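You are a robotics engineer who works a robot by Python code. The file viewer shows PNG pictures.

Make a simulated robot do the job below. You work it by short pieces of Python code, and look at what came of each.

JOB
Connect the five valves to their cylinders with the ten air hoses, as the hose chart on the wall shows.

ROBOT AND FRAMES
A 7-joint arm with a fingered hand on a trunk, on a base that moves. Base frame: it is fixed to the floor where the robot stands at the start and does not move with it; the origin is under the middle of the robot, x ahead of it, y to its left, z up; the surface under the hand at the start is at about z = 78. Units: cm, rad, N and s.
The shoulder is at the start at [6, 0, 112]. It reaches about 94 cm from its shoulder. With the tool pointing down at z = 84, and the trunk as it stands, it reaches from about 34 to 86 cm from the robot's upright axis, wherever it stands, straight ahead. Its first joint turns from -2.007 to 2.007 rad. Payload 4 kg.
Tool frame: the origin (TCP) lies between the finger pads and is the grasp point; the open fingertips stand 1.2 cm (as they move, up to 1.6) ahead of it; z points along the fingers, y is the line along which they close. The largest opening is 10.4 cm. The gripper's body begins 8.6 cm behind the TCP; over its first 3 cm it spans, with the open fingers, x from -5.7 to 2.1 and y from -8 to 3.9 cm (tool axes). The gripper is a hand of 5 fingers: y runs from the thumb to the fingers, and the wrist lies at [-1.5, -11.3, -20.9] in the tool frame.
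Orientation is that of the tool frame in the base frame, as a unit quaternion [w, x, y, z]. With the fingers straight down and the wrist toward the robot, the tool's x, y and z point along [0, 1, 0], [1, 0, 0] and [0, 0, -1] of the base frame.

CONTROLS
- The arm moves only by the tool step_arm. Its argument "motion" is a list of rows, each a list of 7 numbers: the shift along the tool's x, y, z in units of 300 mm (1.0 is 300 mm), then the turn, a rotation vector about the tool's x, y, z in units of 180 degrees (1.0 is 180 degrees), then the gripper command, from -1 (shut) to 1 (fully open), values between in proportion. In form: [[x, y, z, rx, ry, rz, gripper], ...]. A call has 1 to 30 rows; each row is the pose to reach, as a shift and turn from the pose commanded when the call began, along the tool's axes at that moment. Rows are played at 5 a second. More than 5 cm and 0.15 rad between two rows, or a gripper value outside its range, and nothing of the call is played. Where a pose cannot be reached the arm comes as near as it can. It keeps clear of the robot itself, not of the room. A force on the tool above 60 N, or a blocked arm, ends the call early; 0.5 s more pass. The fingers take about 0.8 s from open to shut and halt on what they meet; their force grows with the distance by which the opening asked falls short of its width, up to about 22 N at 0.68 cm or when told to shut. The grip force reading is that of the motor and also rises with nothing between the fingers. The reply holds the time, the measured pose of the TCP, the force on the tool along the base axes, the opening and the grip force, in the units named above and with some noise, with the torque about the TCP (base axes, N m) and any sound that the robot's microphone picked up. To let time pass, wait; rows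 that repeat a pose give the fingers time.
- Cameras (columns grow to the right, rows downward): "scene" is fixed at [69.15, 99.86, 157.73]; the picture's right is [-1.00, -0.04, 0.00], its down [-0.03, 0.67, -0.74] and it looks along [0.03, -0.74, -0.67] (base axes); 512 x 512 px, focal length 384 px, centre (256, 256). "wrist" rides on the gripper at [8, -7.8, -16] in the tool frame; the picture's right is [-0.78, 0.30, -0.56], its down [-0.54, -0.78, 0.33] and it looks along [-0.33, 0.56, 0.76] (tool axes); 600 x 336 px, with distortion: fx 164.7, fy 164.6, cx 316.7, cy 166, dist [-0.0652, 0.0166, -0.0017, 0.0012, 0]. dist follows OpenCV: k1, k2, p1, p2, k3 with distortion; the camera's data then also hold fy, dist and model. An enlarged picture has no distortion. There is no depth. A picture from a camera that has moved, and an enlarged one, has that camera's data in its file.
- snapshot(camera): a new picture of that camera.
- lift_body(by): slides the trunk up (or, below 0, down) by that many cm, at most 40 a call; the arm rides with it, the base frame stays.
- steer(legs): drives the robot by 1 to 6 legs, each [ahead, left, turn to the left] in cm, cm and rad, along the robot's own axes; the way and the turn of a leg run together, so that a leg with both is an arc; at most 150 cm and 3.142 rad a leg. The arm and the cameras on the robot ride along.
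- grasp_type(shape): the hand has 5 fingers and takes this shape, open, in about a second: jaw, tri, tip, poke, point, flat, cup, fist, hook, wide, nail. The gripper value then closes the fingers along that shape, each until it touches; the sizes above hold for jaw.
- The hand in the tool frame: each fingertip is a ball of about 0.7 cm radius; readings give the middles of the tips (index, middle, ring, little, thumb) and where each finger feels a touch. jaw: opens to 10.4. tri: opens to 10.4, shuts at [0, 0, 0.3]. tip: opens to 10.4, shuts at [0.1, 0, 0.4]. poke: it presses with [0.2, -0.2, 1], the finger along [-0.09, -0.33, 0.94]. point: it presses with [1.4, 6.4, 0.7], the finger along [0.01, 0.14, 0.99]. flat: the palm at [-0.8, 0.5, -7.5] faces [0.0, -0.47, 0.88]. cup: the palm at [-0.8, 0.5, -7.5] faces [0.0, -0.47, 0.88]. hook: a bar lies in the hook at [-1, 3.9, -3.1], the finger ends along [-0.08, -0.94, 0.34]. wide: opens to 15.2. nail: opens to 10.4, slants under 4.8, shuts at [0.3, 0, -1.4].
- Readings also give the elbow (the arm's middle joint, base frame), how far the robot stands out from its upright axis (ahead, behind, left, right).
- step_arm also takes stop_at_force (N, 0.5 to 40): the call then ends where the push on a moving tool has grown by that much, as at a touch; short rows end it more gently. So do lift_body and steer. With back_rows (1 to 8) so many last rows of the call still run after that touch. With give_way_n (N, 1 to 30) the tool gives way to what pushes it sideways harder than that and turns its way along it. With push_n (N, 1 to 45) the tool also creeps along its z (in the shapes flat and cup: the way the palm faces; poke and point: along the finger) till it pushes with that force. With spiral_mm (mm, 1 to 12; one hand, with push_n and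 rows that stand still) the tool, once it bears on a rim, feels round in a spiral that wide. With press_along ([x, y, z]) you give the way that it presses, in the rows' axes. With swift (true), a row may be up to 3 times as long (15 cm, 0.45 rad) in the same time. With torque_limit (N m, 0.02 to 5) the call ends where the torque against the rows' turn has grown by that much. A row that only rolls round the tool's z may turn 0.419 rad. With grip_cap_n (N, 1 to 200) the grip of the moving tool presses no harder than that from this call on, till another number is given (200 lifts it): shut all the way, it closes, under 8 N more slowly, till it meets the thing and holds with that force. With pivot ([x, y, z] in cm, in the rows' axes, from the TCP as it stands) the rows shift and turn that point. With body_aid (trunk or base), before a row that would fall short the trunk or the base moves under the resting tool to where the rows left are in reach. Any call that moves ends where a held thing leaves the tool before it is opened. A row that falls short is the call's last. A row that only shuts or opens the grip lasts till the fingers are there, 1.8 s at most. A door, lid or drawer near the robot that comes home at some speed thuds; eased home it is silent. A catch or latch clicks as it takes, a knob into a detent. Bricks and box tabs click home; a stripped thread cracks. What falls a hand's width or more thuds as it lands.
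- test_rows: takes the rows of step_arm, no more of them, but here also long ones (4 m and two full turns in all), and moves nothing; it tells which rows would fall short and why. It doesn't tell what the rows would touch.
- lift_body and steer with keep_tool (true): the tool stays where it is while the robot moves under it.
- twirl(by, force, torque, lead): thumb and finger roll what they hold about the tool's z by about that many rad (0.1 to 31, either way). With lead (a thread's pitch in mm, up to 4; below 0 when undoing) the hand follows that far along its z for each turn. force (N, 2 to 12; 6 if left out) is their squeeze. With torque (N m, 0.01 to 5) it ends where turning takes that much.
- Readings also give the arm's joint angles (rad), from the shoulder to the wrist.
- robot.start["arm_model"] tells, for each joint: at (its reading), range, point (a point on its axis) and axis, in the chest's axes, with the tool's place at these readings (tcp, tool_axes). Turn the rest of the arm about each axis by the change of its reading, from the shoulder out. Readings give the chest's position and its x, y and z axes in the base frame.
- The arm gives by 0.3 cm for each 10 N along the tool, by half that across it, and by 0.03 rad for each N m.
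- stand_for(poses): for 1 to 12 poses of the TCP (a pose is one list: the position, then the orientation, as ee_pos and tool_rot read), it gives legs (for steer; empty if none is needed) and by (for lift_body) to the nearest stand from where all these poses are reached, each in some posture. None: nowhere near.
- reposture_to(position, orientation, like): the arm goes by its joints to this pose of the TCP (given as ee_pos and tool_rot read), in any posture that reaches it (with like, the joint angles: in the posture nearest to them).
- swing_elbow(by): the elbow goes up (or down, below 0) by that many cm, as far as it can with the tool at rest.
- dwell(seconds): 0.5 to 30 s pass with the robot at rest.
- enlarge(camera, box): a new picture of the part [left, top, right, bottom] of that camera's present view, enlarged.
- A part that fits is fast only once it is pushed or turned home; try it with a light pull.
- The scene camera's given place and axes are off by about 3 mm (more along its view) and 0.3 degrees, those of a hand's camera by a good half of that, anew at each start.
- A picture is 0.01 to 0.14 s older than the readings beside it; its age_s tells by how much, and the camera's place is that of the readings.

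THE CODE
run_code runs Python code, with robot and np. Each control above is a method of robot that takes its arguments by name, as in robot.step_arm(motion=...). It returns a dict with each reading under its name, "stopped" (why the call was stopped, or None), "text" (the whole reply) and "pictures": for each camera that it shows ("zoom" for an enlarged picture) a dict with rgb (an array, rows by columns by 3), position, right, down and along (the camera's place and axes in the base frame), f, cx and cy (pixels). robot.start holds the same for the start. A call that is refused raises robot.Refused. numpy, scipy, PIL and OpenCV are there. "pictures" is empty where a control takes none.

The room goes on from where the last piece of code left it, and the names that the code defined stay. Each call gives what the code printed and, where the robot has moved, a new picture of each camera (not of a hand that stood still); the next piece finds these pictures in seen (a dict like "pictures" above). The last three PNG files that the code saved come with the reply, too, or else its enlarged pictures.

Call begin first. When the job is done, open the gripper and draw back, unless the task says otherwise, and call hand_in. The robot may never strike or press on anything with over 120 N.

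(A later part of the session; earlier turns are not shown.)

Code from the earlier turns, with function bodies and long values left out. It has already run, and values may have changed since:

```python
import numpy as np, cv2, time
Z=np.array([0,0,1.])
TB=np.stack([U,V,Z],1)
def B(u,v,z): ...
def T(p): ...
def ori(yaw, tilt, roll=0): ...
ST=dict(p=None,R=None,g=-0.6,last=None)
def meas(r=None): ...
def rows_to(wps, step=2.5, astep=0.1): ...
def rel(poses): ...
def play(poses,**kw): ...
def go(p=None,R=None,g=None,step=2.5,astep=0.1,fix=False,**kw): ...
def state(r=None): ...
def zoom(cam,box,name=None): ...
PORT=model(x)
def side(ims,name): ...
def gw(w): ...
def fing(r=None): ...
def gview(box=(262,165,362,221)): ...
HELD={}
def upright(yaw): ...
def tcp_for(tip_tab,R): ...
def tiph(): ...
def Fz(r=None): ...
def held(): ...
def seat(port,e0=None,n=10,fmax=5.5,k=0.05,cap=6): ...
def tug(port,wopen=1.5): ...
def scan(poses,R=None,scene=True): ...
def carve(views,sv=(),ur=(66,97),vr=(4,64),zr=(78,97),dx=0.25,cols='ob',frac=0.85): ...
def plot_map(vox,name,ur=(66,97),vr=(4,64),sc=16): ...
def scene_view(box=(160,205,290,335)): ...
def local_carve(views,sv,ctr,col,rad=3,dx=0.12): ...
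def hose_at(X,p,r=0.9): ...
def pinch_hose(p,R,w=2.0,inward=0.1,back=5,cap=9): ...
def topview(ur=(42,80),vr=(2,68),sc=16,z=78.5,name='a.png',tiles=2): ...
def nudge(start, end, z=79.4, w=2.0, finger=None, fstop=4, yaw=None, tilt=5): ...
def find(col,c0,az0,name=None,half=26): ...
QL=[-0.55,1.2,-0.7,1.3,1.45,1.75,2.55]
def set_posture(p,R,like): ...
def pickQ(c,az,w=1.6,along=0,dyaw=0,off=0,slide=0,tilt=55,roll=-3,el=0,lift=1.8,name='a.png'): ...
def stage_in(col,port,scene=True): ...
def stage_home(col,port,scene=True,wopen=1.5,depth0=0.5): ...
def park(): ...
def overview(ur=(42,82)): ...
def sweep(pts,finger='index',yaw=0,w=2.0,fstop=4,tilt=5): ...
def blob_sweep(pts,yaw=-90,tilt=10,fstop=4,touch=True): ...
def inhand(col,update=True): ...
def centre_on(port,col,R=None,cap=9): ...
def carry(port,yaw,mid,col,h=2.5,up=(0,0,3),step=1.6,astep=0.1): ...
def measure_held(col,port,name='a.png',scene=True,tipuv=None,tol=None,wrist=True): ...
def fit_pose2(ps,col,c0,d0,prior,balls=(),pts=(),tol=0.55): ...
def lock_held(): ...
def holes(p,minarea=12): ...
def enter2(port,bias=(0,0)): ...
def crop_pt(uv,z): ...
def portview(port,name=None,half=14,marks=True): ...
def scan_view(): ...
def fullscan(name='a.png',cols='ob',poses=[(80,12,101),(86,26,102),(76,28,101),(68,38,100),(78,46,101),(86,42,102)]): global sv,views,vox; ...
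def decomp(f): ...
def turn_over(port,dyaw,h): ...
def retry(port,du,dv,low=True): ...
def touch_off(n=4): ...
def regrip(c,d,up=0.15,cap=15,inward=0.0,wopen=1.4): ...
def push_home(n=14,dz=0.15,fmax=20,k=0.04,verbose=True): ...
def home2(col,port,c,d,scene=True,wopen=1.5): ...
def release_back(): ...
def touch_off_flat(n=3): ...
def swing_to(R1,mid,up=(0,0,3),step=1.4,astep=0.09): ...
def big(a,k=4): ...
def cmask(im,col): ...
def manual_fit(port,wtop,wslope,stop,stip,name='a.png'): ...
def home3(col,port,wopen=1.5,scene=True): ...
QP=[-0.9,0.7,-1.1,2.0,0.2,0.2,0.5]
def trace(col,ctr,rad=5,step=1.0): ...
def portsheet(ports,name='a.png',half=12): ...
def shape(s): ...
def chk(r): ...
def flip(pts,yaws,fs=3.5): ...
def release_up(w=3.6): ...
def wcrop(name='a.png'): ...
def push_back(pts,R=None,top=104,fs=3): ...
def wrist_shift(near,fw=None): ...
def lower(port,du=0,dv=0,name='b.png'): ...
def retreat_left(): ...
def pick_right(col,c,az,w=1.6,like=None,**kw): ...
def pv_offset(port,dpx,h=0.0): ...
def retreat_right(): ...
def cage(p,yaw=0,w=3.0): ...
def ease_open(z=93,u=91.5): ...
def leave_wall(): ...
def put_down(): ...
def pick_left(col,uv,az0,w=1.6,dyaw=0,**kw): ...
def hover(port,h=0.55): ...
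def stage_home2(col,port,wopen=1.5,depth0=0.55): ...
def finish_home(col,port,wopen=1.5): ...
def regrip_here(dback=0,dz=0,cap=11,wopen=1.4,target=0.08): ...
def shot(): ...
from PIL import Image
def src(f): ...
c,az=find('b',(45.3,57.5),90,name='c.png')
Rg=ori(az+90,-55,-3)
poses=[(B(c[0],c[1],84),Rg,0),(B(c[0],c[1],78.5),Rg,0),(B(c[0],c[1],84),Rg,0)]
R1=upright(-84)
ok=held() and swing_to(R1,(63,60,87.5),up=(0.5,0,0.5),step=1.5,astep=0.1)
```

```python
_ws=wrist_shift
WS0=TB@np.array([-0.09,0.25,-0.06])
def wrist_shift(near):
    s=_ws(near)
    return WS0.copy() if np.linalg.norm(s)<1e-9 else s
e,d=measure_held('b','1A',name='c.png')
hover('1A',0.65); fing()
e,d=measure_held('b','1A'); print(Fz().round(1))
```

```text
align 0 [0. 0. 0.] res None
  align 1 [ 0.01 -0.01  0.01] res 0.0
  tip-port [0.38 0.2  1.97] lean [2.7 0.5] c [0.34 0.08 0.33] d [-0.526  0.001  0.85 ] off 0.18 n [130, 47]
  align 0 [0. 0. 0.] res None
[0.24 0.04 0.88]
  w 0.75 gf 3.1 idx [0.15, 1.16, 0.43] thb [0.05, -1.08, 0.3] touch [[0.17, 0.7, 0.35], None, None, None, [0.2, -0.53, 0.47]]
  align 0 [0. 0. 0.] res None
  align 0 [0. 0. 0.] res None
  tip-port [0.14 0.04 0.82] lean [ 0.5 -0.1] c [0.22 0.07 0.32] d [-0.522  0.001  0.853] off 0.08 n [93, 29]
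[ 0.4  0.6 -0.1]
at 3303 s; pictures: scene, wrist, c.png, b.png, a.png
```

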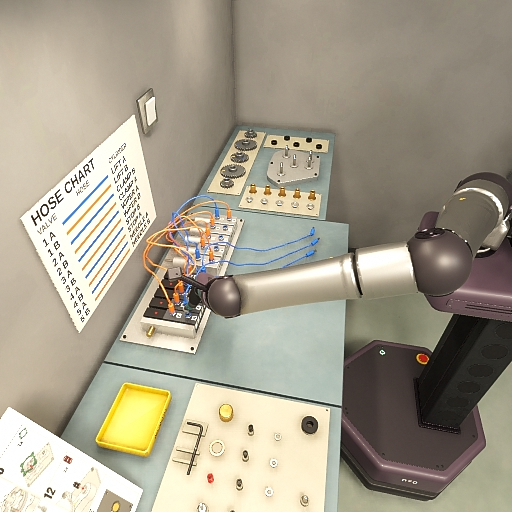

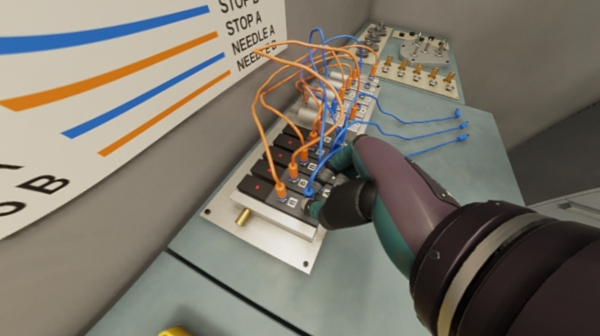

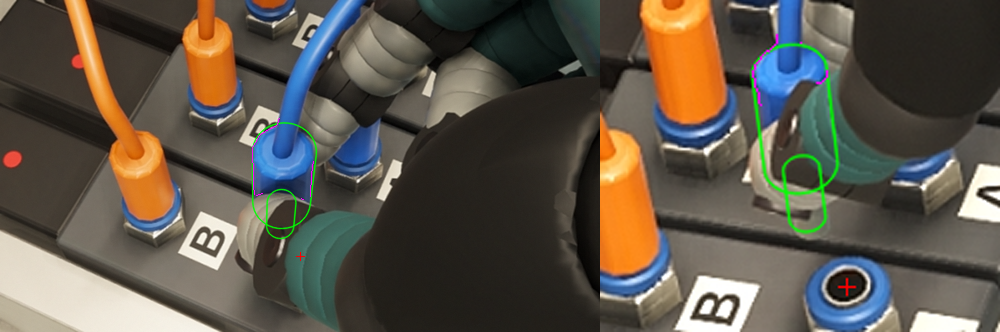

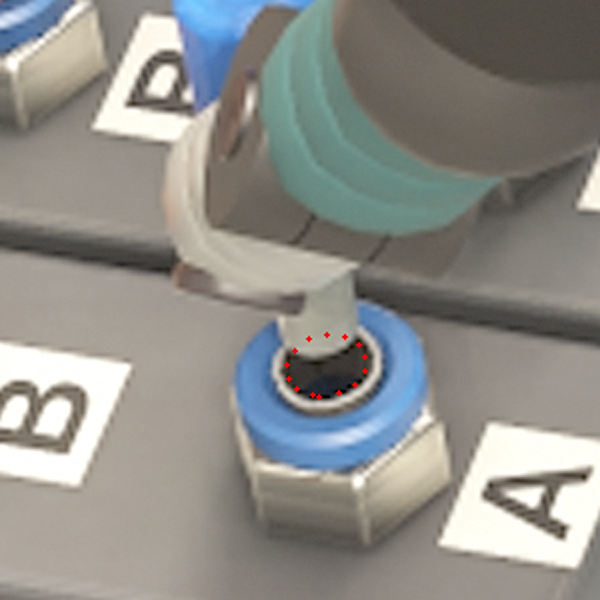

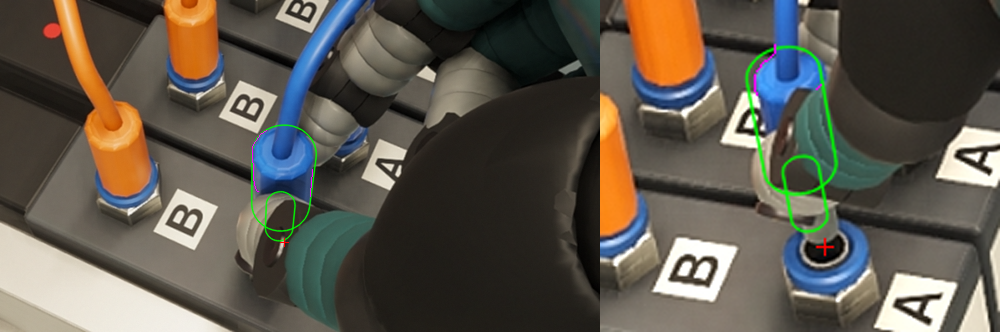

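```python
uv=pv_offset('1A',(-4.5,-19.5),0.55)
du,dv=-uv[0],-uv[1]
print(du,dv)
lower('1A',du,dv)
```

```text
J [[-62.8, -21.5, -8.1], [-10.0, 51.2, -42.2]] tip offset [-0.02  0.07]
0.02255149155795657 -0.06818832360277859
STOPPED: stopped in row 10: the force on the tool changed by as much as was asked; the commanded pose now lies on the row's line, as far along as the tool got
 lowered by 0.84 [-0.13 -0.05 -0.09] [ 0.6 -0.7  0.4]
  w 0.75 gf 3.2 idx [0.15, 1.16, 0.43] thb [0.05, -1.06, 0.26] touch [[0.19, 0.67, 0.43], None, None, None, [0.12, -0.55, 0.55]]
at 3307 s; pictures: scene, wrist, b.png
```

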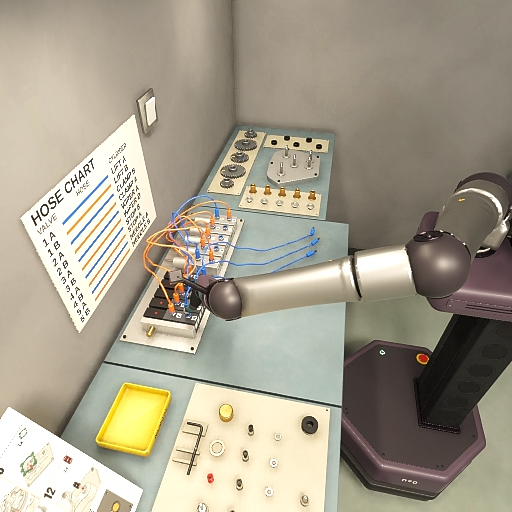

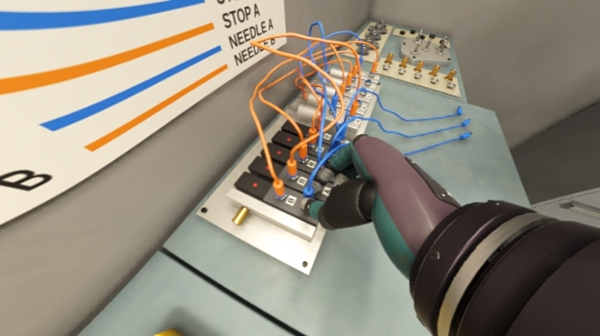

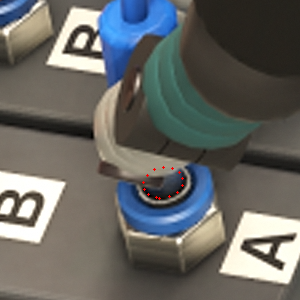

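```python
HELD['tight']=False
HELD['c']=HELD['c']+0.22*HELD['d']
dep=seat('1A',(0,0),cap=6); print(dep); fing()
n,o=touch_off(2)
portview('1A','b.png',marks=False)
```

```text
seat [-0.13 -0.   -0.33] [-0.2 -0.3  1.4] 0.75 2.3 []
   seat [-0.15 -0.02 -0.38] [0.1 0.  3.3] 0.81 5.7 []
   seat [-0.16  0.01 -0.42] [ 0.1 -0.6  3.6] 0.82 5.7 []
   seat [-0.19 -0.02 -0.61] [-0.4  0.2  3.3] 0.8 5.6 []
   seat [-0.12 -0.09 -0.69] [-0.2  0.4  4.4] 0.81 5.7 []
   seat [-0.11  0.01 -0.84] [-0.7 -0.1  5.5] 0.85 6.6 []
0.8362365509895255
  w 0.85 gf 6.6 idx [0.15, 1.14, 0.47] thb [0.05, -1.06, 0.26] touch [[0.25, 0.64, 0.45], None, None, None, [0.37, -0.55, 0.35]]
  touch normals [0.09 0.45] gf 6.4 w 0.85
at 3313 s; pictures: scene, wrist, b.png
```

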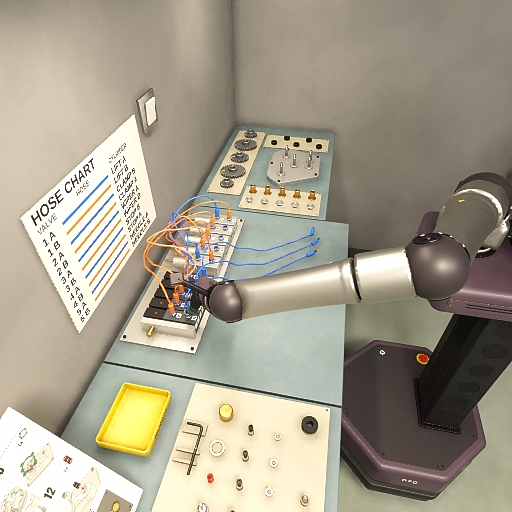

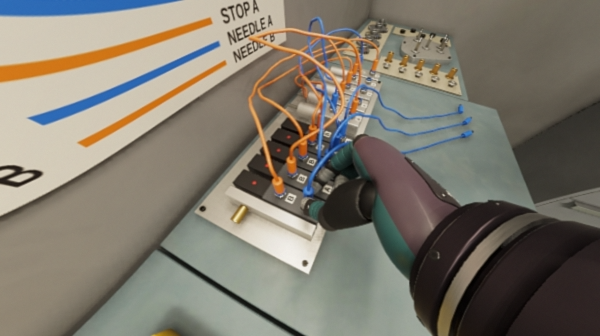

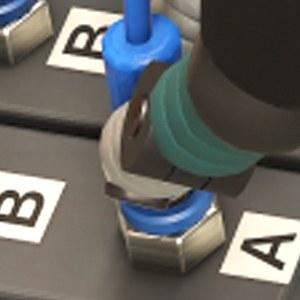

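```python
def regrip_here(dback=0,dz=0,cap=11,wopen=1.4,target=0.08):
    mp,mR=meas(); o=np.cross(mR[:,1],-Z); o/=np.linalg.norm(o)
    sh=-dback*o+dz*Z
    def good():
        l=ST['last']; dx=l['fingertips'][0][0]-l['fingertips'][4][0]
        return held() and l['gripper_force']>0.7*cap and abs(dx)<0.55
    for it in range(5):
        play([(ST['p'],ST['R'],gw(wopen))]*3)
        if np.linalg.norm(sh)>0: play([(ST['p']+sh,ST['R'],gw(wopen))]*3)
        play([(ST['p'],ST['R'],-1)]*1,grip_cap_n=4)
        n,o=touch_off(3)
        if n is None: print('no touch'); return False
        if abs(n-target)>=0.13: sh=np.clip((n-target)*0.7,-0.35,0.35)*o; continue
        play([(ST['p'],ST['R'],-1)]*3,grip_cap_n=cap); fing()
        if good(): return True
        if not held(): return False
        play([(ST['p'],ST['R'],gw(wopen))]*3)
        play([(ST['p'],ST['R'],-1)]*1,grip_cap_n=cap); play([(ST['p'],ST['R'],-1)]*2); fing()
        return good()
    return False
ok=stage_home2('b','1A',1.4,depth0=0.65); print(ok); state()
```

```text
align 0 [0. 0. 0.] res None
  align 0 [0. 0. 0.] res None
   1A tip-port [-0.02  0.05 -0.78] lean [-2.1  6.5] n [172, 89]
  touch normals [-0.06  0.24] gf 4.2 w 0.81
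  w 0.51 gf 11.3 idx [0.16, 0.97, 0.47] thb [-0.04, -1.15, 0.28] touch [[0.18, 0.39, 0.36], None, None, None, [0.12, -0.73, 0.4]]
 straightened [-0.1 -0.9  0. ]
   [80.42 54.19 86.46] tips [80.65 54.3  86.17] F [-0.2 -1.2  1.2] 0.5 11.1 []
   [80.4  54.2  86.43] tips [80.64 54.32 86.14] F [-0.5 -0.8  3.8] 0.51 10.9 []
   [80.43 54.09 86.38] tips [80.67 54.2  86.09] F [-0.1 -1.1  5.1] 0.51 10.7 []
   [80.42 53.96 86.29] tips [80.66 54.08 86.  ] F [-0.3 -0.2  6.9] 0.51 11.0 []
   [80.24 54.06 86.1 ] tips [80.58 54.18 85.81] F [-0.9 -1.   8.8] 0.51 11.1 []
   [80.3  54.01 86.06] tips [80.63 54.14 85.84] F [-0.8 -0.5 10. ] 0.52 11.3 []
   [80.3  54.07 85.98] tips [80.67 54.17 85.72] F [-0.9 -0.3 11.7] 0.57 11.2 []
   [80.12 54.02 85.79] tips [80.4  54.12 85.57] F [-0.7  0.4 10.9] 0.57 11.3 []
   [80.26 54.05 85.61] tips [80.44 54.28 85.32] F [-1.2 -0.1 10.2] 0.51 11.0 []
   [80.21 53.92 85.41] tips [80.39 54.15 85.12] F [-0.7  0.1  9.2] 0.51 11.2 ['heard: snap']
   [80.18 53.92 85.36] tips [80.36 54.14 85.07] F [0.  0.2 9.2] 0.51 11.1 []
  tug 1A True [ 0.3  0.5 -4.9] rise 0.22 []
RESULT 1A snap True tug True
True
t 3344.2 tcp [78.52 54.08 87.43] F [-0.8  0.2  0.2] M [0.   0.   0.03] w 1.53 gf 0.0 q [-1.14  1.36 -1.04  1.26  0.26  0.78  2.23] elb [ 33.  63. 119.] chest [ 12.7  32.6 111.2]
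at 3344 s; pictures: scene, wrist, a.png, c.png
```

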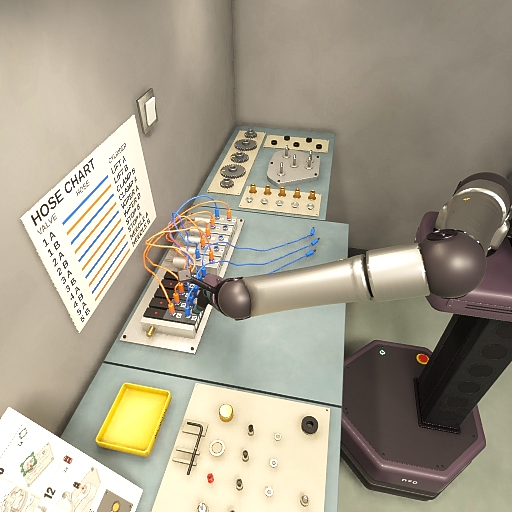

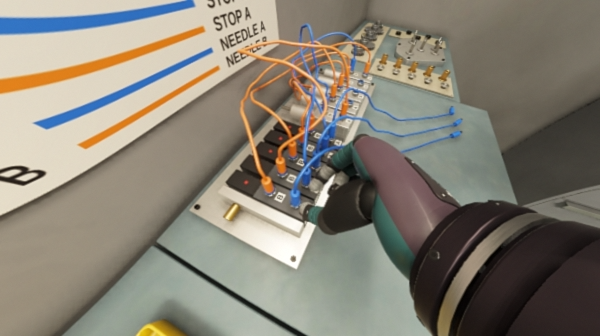

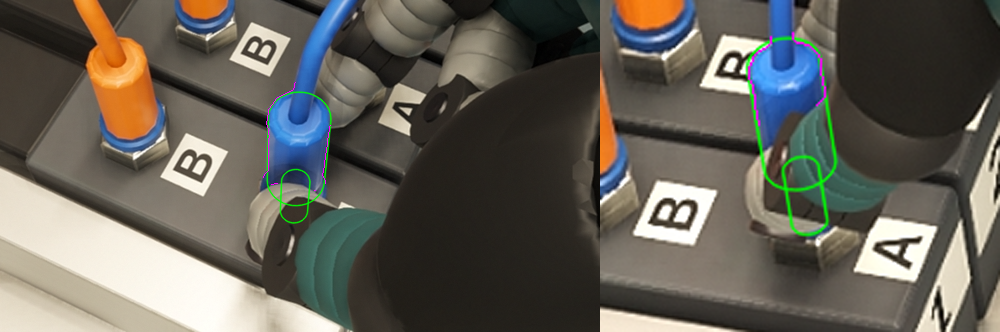

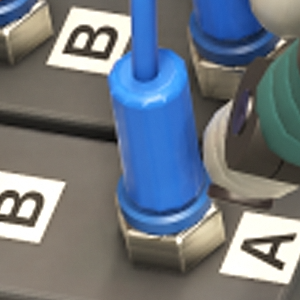

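```python
chk(go(T(ST['p'])+(-1.5,1.0,0.3),step=0.8,stop_at_force=3))
retreat_left(); state()
set_posture((62,10,112),ori(-40,20),QP)
fullscan(cols='b',name='c.png',poses=[(72,18,104),(60,24,102),(58,40,103),(70,46,105),(78,32,107),(68,32,104)])
overview()
```

```text
t 3360.5 tcp [ 64.12   3.94 106.05] F [-0.   0.2 -0.3] M [ 0.03 -0.01  0.04] w 1.53 gf 0.0 q [ 0.5   0.37 -0.28  1.78  0.92  0.5  -0.62] elb [ 30.  26. 144.] chest [ 12.7  32.4 111.3]
at 3379 s; pictures: scene, wrist, c.png, a.png, b.png
```

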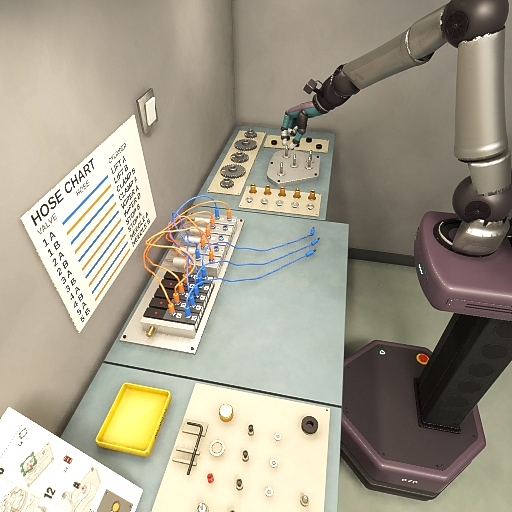

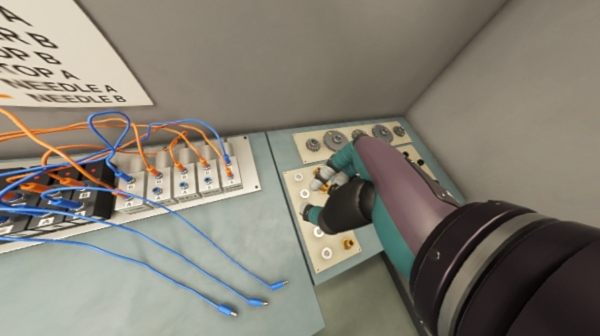

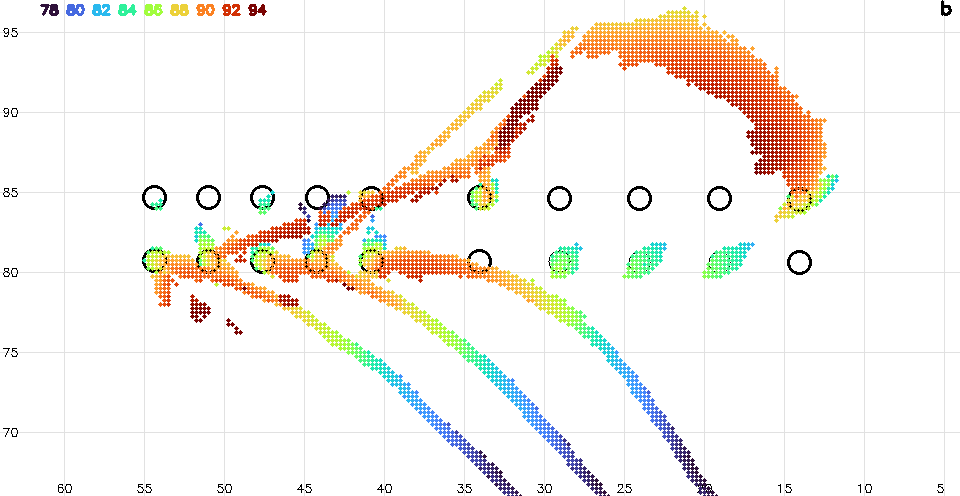

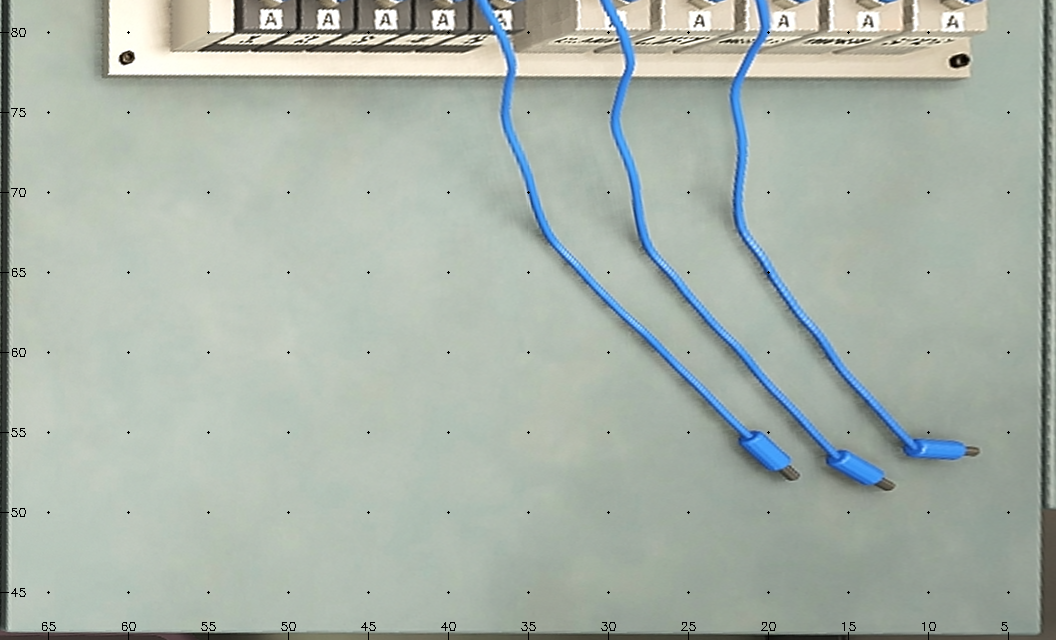

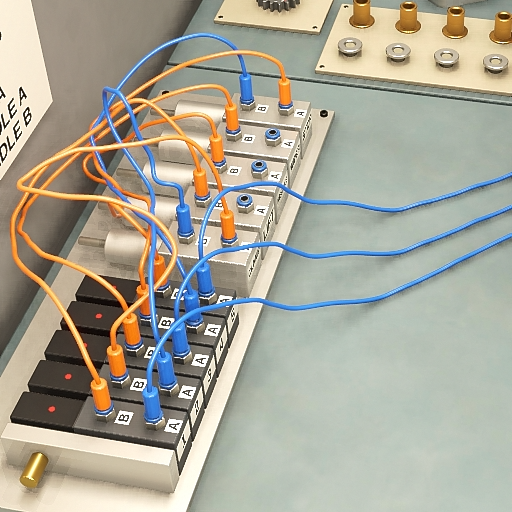

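```python
c1,az1=find('b',(53.7,20.1),-134,name='c.png')
R=ori(az1+90,-50,-3)
chk(go((62,10,108),ori(-20,5),step=3.5))
set_posture((58,20,100),R,[-1.1,1.05,-1.3,2.0,-0.3,0.6,0.8]); state()
Rg=ori(az1+90,-55,-3)
poses=[(B(c1[0],c1[1],84),Rg,0),(B(c1[0],c1[1],78.5),Rg,0),(B(c1[0],c1[1],84),Rg,0)]
print(robot.test_rows(motion=rel(poses))['text'])
```

```text
plug [53.82 20.3  78.6 ] az -133.1 el 0 res 1.2
t 3383.6 tcp [57.96 20.08 99.96] F [ 0.8  0.3 -0.1] M [0.   0.   0.01] w 1.53 gf 0.1 q [-1.04  1.06 -1.25  1.87 -0.13  0.78  0.61] elb [ 34.  59. 128.] chest [ 12.6  32.6 111.2]
every row is in reach
fingertips at the last pose, as now bent (base frame): [[57.0, 10.1, 83.9], [58.6, 14.0, 87.4], [58.2, 14.2, 89.2], [58.0, 14.3, 90.5], [55.2, 12.6, 83.7]]
at 3384 s; pictures: scene, wrist, c.png
```

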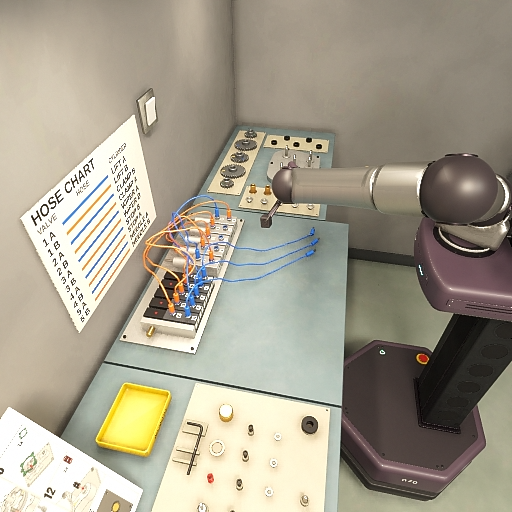

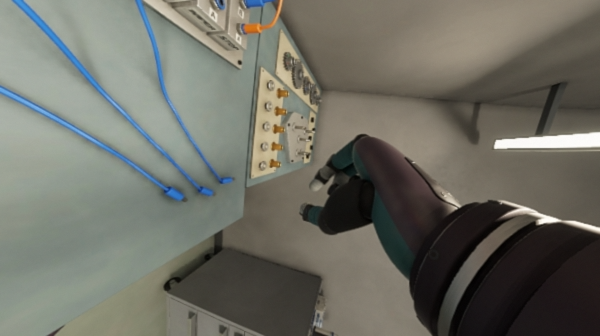

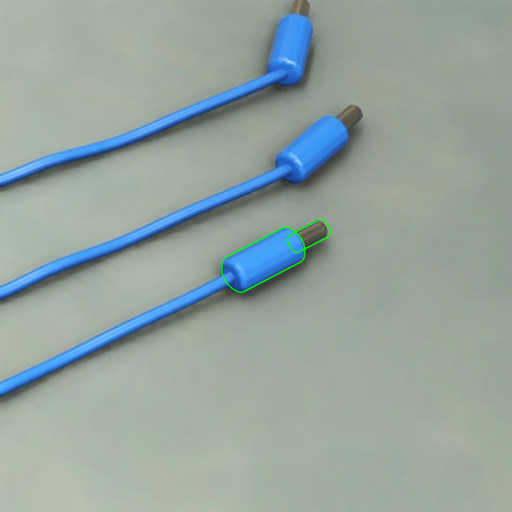

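```python
HELD['tight']=False
ok=pickQ(c1,az1,w=1.6); print(ok)
if ok:
    go(T(ST['p'])+(0.7,0.7,3.5),step=0.6); fing()
    off,im=inhand('b'); side([im],'b.png'); touch_off_flat(2); state()
    HELD['c']=HELD['c0'].copy(); HELD['d']=HELD['d0'].copy()
    Image.fromarray(gview()['rgb']).save('c.png')
```

```text
STOPPED: stopped in row 16: the force on the tool changed by as much as was asked; the commanded pose now lies on the row's line, as far along as the tool got
 down [-0.01  0.05 -0.14] [78.84, 78.83] [-0.2  0.1  1.5] [None, None, None, None, [0.26, -1.97, 1.21]]
 shut [78.79, 78.87] [-0.4 -0.5  0.8] 0.79
 pressed 3 [78.65, 78.81] [ 0.6 -0.2  7.5]
  w 0.84 gf 2.4 idx [0.06, 1.12, 0.44] thb [-0.2, -1.17, 0.29] touch [[0.22, 1.12, 0.97], None, None, None, [-0.01, -1.05, 0.78]]
  w 0.82 gf 2.7 idx [0.06, 1.12, 0.44] thb [0.11, -1.16, 0.37] touch [[0.21, 0.66, 0.42], None, None, None, [0.15, -0.62, 0.42]]
 spread 2.28
True
  w 0.69 gf 2.5 idx [0.14, 0.96, 0.43] thb [-0.03, -1.22, 0.27] touch [[0.15, 0.55, 0.45], None, None, None, [0.16, -0.73, 0.36]]
  inhand off 0.34 angle 35.7 c [ 0.3  -0.11  0.59] gf 2.5 w 0.69 n [88]
  touch normals [-0.14  0.5 ] gf 3.7 w 0.69
t 3401.7 tcp [54.75 21.16 83.99] F [ 0.1 -0.3  0.1] M [ 0.03 -0.01  0.03] w 0.69 gf 3.7 q [-1.02  1.44 -0.99  1.85 -0.    0.68  0.86] elb [ 37.  62. 116.] chest [ 12.6  32.6 111.2]
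at 3402 s; pictures: scene, wrist, a.png, b.png, c.png
```

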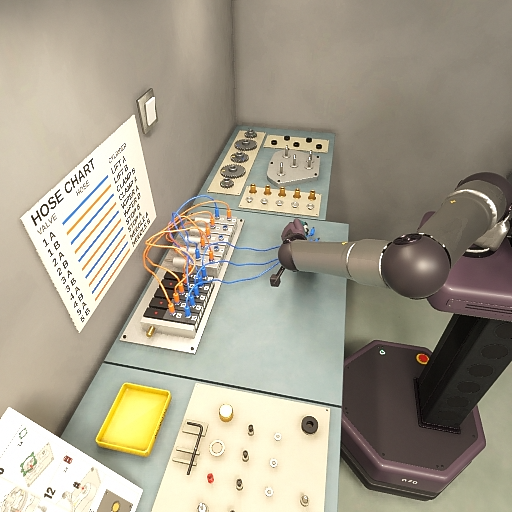

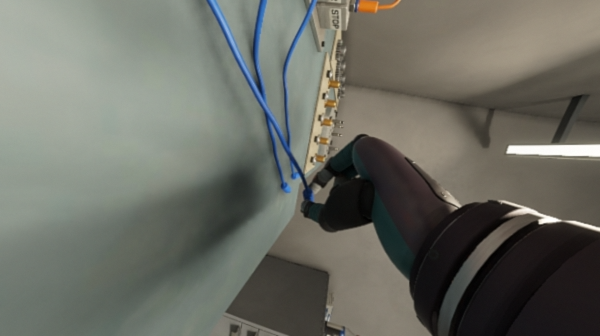

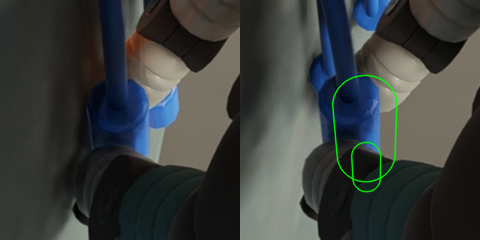

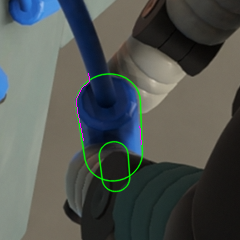

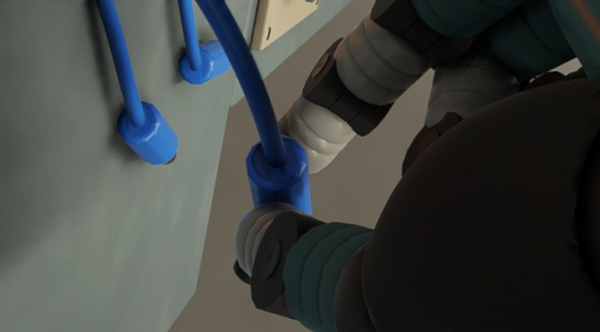

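```python
R1=upright(-80)
ok=swing_to(R1,(61,24,87),up=(0.5,0.5,0.5),step=1.1,astep=0.09); print(ok)
if ok:
    s1=shot(); off,im=inhand('b')
    p1=tcp_for(PORT['LIFTA']+[0,0,2.0],R1); print(p1)
    r=play(rows_to([(B(70,26,92),R1,-1),(B(p1[0]+0.5,p1[1]-1,94),R1,-1)],1.4)); state(); fing()
    Image.fromarray(np.hstack([s1,shot()])).save('a.png')
Image.fromarray(zoom('scene',(145,185,295,335))['rgb']).save('b.png')
```

```text
t 3406.2 tcp [61.04 23.96 87.01] F [ 0.2 -0.3  0.3] M [0.05 0.01 0.01] w 0.68 gf 3.9 q [-0.69  0.89 -0.73  2.3   0.42 -0.42  1.49] elb [ 40.  50. 133.] chest [ 12.6  32.6 111.2]
  w 0.68 gf 3.9 idx [0.14, 0.96, 0.43] thb [-0.03, -1.22, 0.27] touch [[0.05, 0.47, 0.52], None, None, None, [0.25, -0.75, 0.55]]
True
  inhand off 0.34 angle 38.9 c [ 0.27 -0.14  0.62] gf 3.9 w 0.68 n [99]
[80.282 28.862 88.996]
t 3410.7 tcp [80.78 27.89 94.02] F [-0.1  0.4 -0.4] M [-0.02 -0.03  0.04] w 0.6 gf 2.9 q [-0.76  1.06 -1.01  1.66  0.55  0.23  1.44] elb [ 41.  54. 128.] chest [ 12.6  32.6 111.2]
  w 0.6 gf 2.9 idx [0.14, 0.96, 0.43] thb [0.03, -1.23, 0.3] touch [[0.07, 0.49, 0.49], None, None, None, [0.21, -0.68, 0.5]]
at 3411 s; pictures: scene, wrist, a.png, b.png
```

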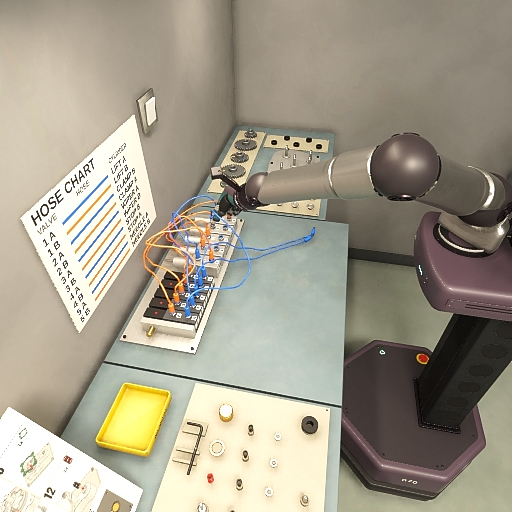

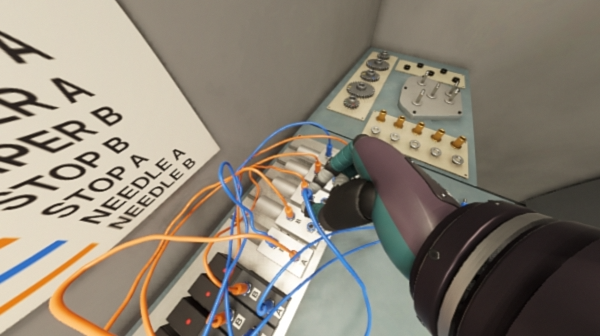

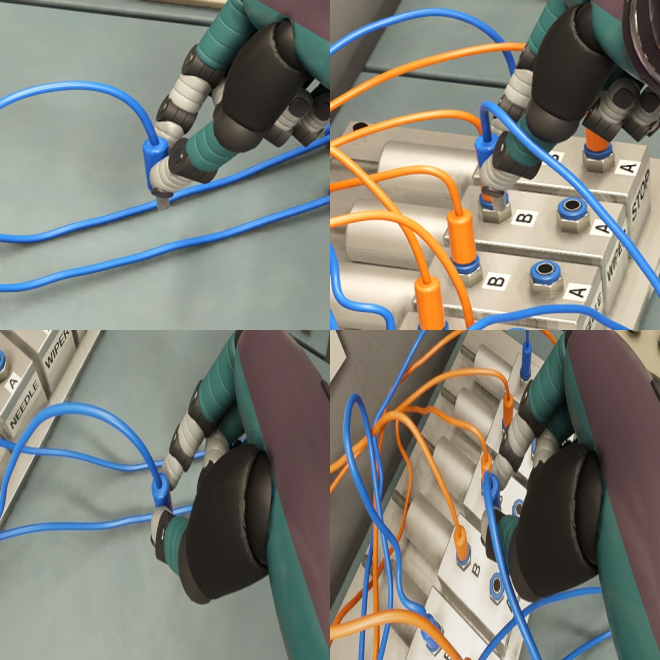

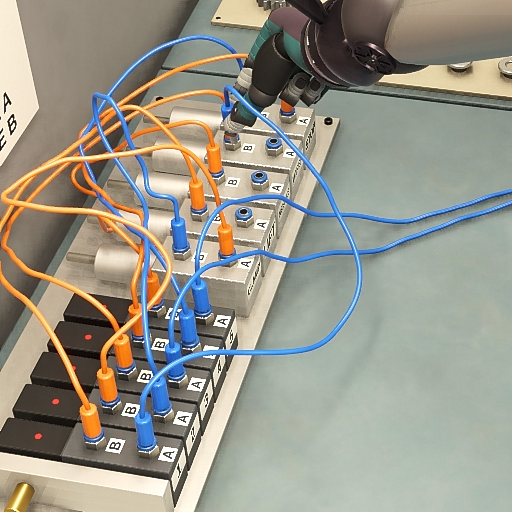

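```python
r=play(rows_to([(B(p1[0]+0.6,p1[1]-0.4,p1[2]+0.5),R1,-1),(B(*p1),R1,-1)],0.9)); state(); fing()
Image.fromarray(zoom('scene',(160,200,260,300))['rgb']).save('b.png')
if held(): e,d=measure_held('b','LIFTA')
```

```text
t 3413.2 tcp [80.44 28.83 89.29] F [ 0.   0.4 -0.5] M [0.01 0.03 0.01] w 0.6 gf 2.7 q [-0.76  1.16 -0.96  1.66  0.59  0.16  1.48] elb [ 42.  54. 125.] chest [ 12.6  32.6 111.2]
  w 0.6 gf 2.7 idx [0.14, 0.96, 0.43] thb [0.03, -1.23, 0.3] touch [[0.15, 0.46, 0.49], None, None, None, [0.17, -0.75, 0.44]]
  align 0 [0. 0. 0.] res None
  align 1 [0.03 0.01 0.  ] res 0.0
  tip-port [0.06 0.16 2.15] lean [-2.   0.1] c [ 0.11 -0.04  0.62] d [-0.596  0.001  0.803] off 0.17 n [91, 29]
at 3413 s; pictures: scene, wrist, b.png, a.png
```

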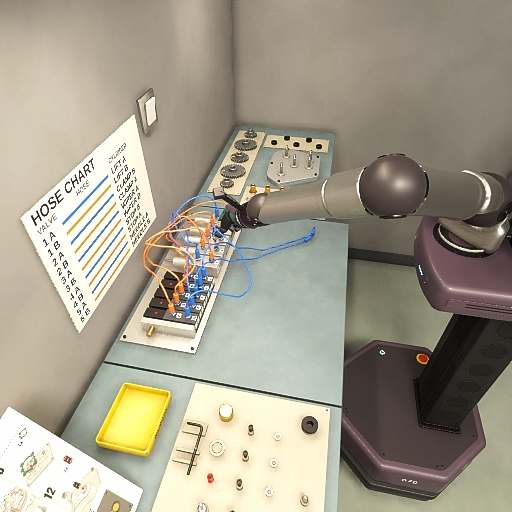

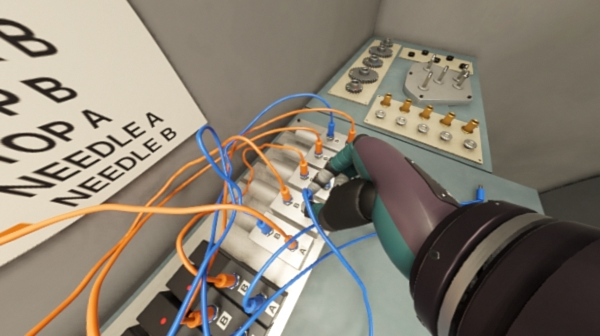

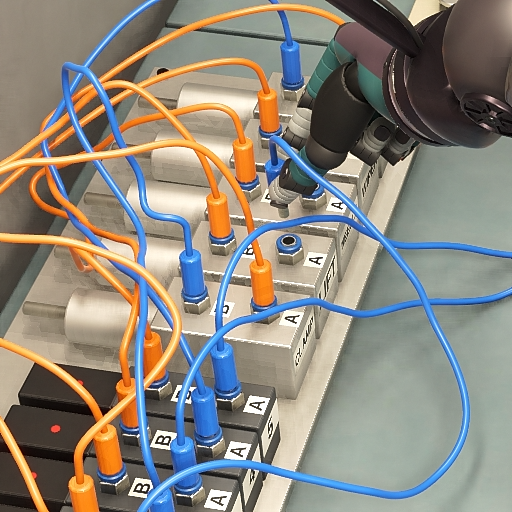

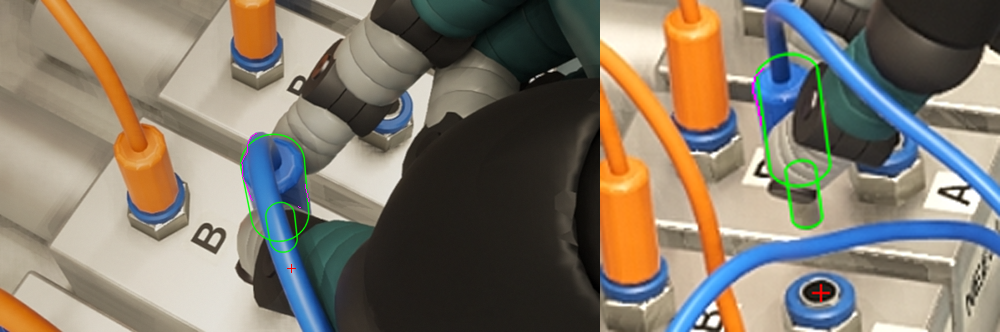

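```python
hover('LIFTA',0.65); fing()
e,d=measure_held('b','LIFTA'); print(Fz().round(1))
```

```text
align 0 [0. 0. 0.] res None
[-0.17  0.13  0.63]
  w 0.6 gf 3.5 idx [0.14, 0.96, 0.43] thb [0.03, -1.23, 0.3] touch [[0.06, 0.6, 0.47], None, None, None, [0.16, -0.67, 0.53]]
  align 0 [0. 0. 0.] res None
  align 0 [0. 0. 0.] res None
  tip-port [-0.2   0.22  0.64] lean [-2.2 -0.7] c [ 0.18 -0.14  0.66] d [-0.625  0.003  0.781] off 0.25 n [12, 56]
[ 0.4 -0.  -0.2]
at 3414 s; pictures: scene, wrist, b.png, a.png
```

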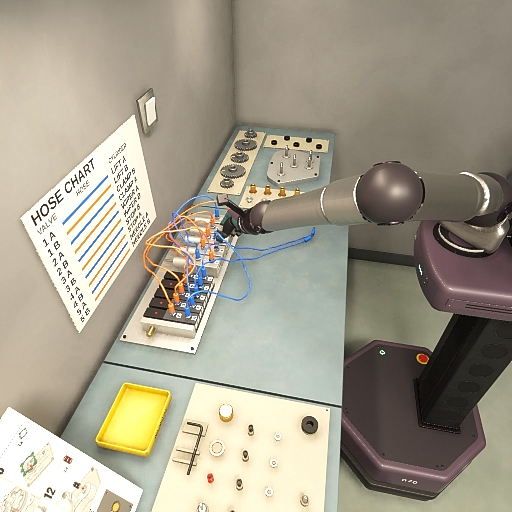

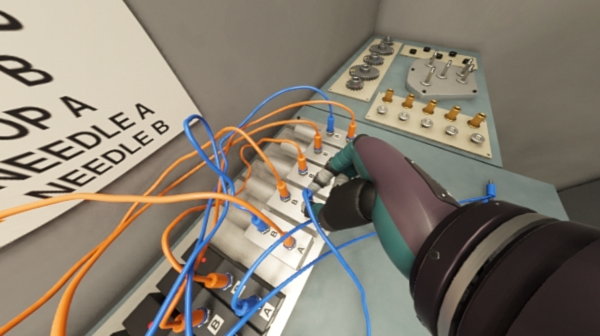

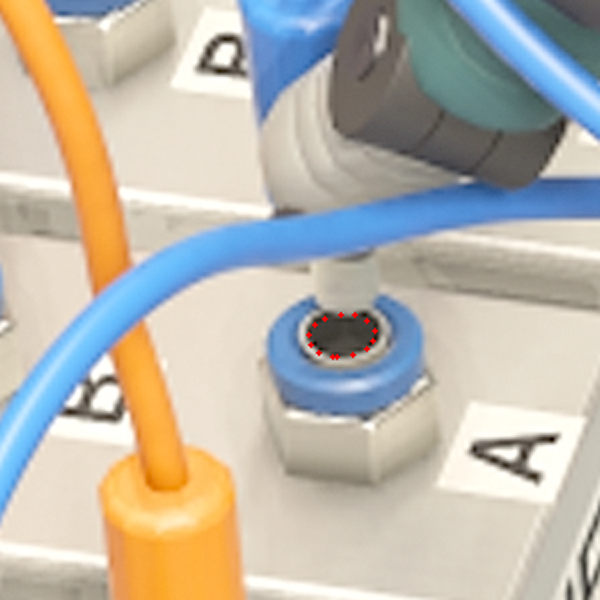

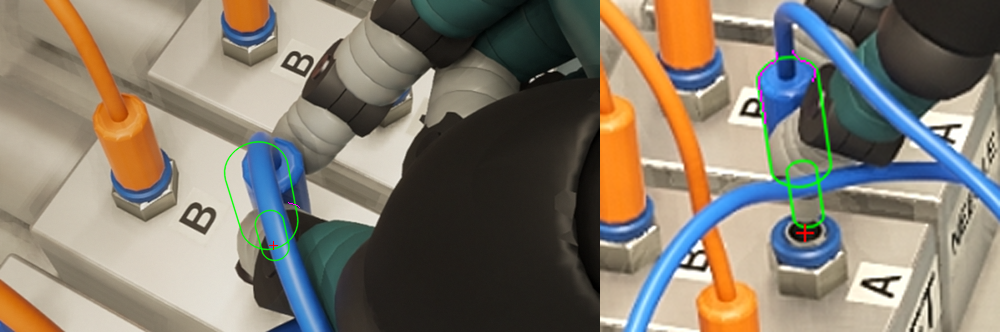

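```python
HELD['c']=HELD['c0'].copy(); HELD['d']=HELD['d0'].copy()
uv=pv_offset('LIFTA',(2,-21.5),0.6)
du,dv=-0.5*(uv[0]-0.15),-0.5*(uv[1]+0.1)
print(du,dv)
lower('LIFTA',du,dv)
```

```text
J [[-53.1, -15.0, -4.0], [-7.0, 35.7, -41.7]] tip offset [-0.1   0.08]
0.12743367427013141 -0.08925079770124092
STOPPED: stopped in row 7: the force on the tool changed by as much as was asked; the commanded pose now lies on the row's line, as far along as the tool got
 lowered by 0.39 [-0.09 -0.01  0.04] [0.1 0.4 0.7]
  w 0.6 gf 2.6 idx [0.14, 0.96, 0.43] thb [0.03, -1.23, 0.3] touch [[0.2, 0.54, 0.49], None, None, None, [0.2, -0.69, 0.53]]
at 3417 s; pictures: scene, wrist, b.png
```

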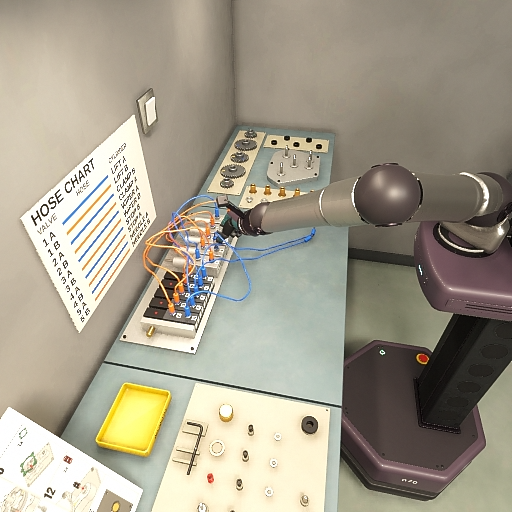

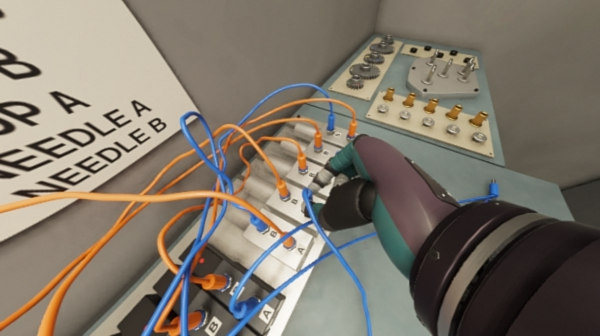

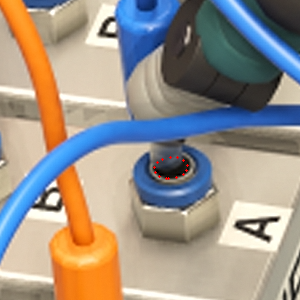

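```python
retry('LIFTA',-0.15,0.15); fing()
ia=np.array(Image.open('a.png')); ib=np.array(Image.open('b.png'))
Image.fromarray(big((255*(np.hstack([ia,ib])/255.)**0.7).astype(np.uint8),2)).save('c.png')
```

```text
over [-0.21  0.23  0.3 ] [ 0.4 -0.1  0. ]
STOPPED: stopped in row 10: the force on the tool changed by as much as was asked; the commanded pose now lies on the row's line, as far along as the tool got
 lowered [-0.09  0.12 -0.29] [ 0.3 -0.2 -0.9]
  w 0.59 gf 2.6 idx [0.14, 0.96, 0.43] thb [-0.01, -1.18, 0.3] touch [[0.19, 0.48, 0.55], None, None, None, [0.09, -0.56, 0.33]]
at 3420 s; pictures: scene, wrist, a.png, b.png, c.png
```

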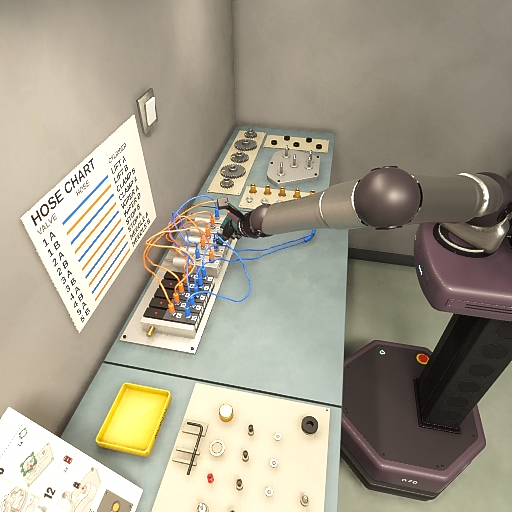

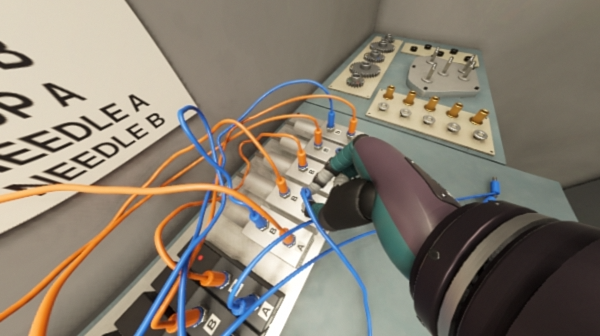

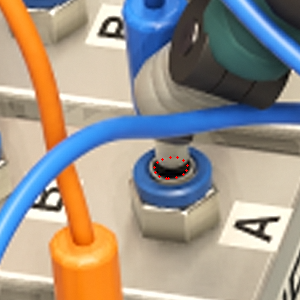

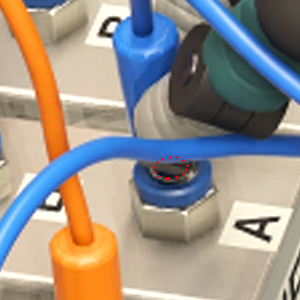

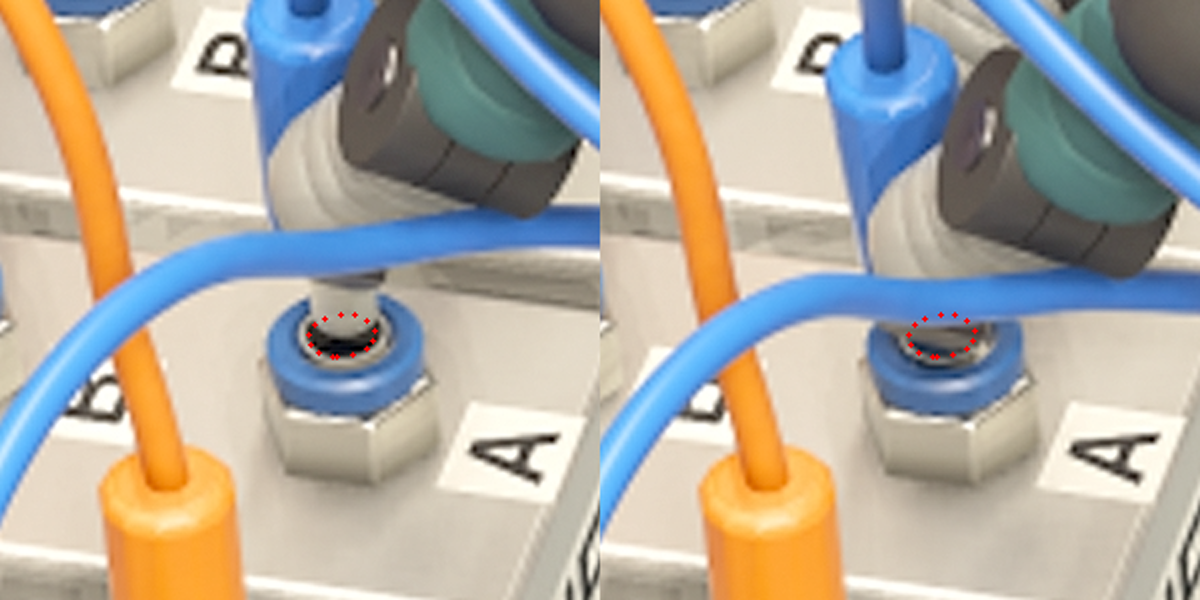

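```python
HELD['tight']=False
dep=seat('LIFTA',(0.2,0),cap=6); print(dep); fing()
n,o=touch_off(2)
portview('LIFTA','b.png',marks=False)
```

```text
seat [-0.39  0.2  -0.49] [-0.5 -0.2  2. ] 0.59 2.7 []
   seat [-0.4   0.15 -0.54] [-0.4 -0.3  2. ] 0.48 2.6 []
   seat [-0.47 -0.01 -0.69] [-0.9 -0.6  1.6] 0.0 0.1 []
   seat [-0.49  0.1  -0.58] [-1.1 -0.2  1.1] 0.0 3.6 []
   seat [-0.53  0.14 -0.62] [-0.8 -0.5  0.9] 0.0 3.3 []
   seat [-0.65  0.06 -0.98] [-0.5 -0.3  0.7] 0.0 2.7 []
0.9808380332910218
  w 0.0 gf 2.7 idx [0.13, 0.45, 0.36] thb [-0.14, -0.61, 0.46] touch None
at 3428 s; pictures: scene, wrist, b.png
```

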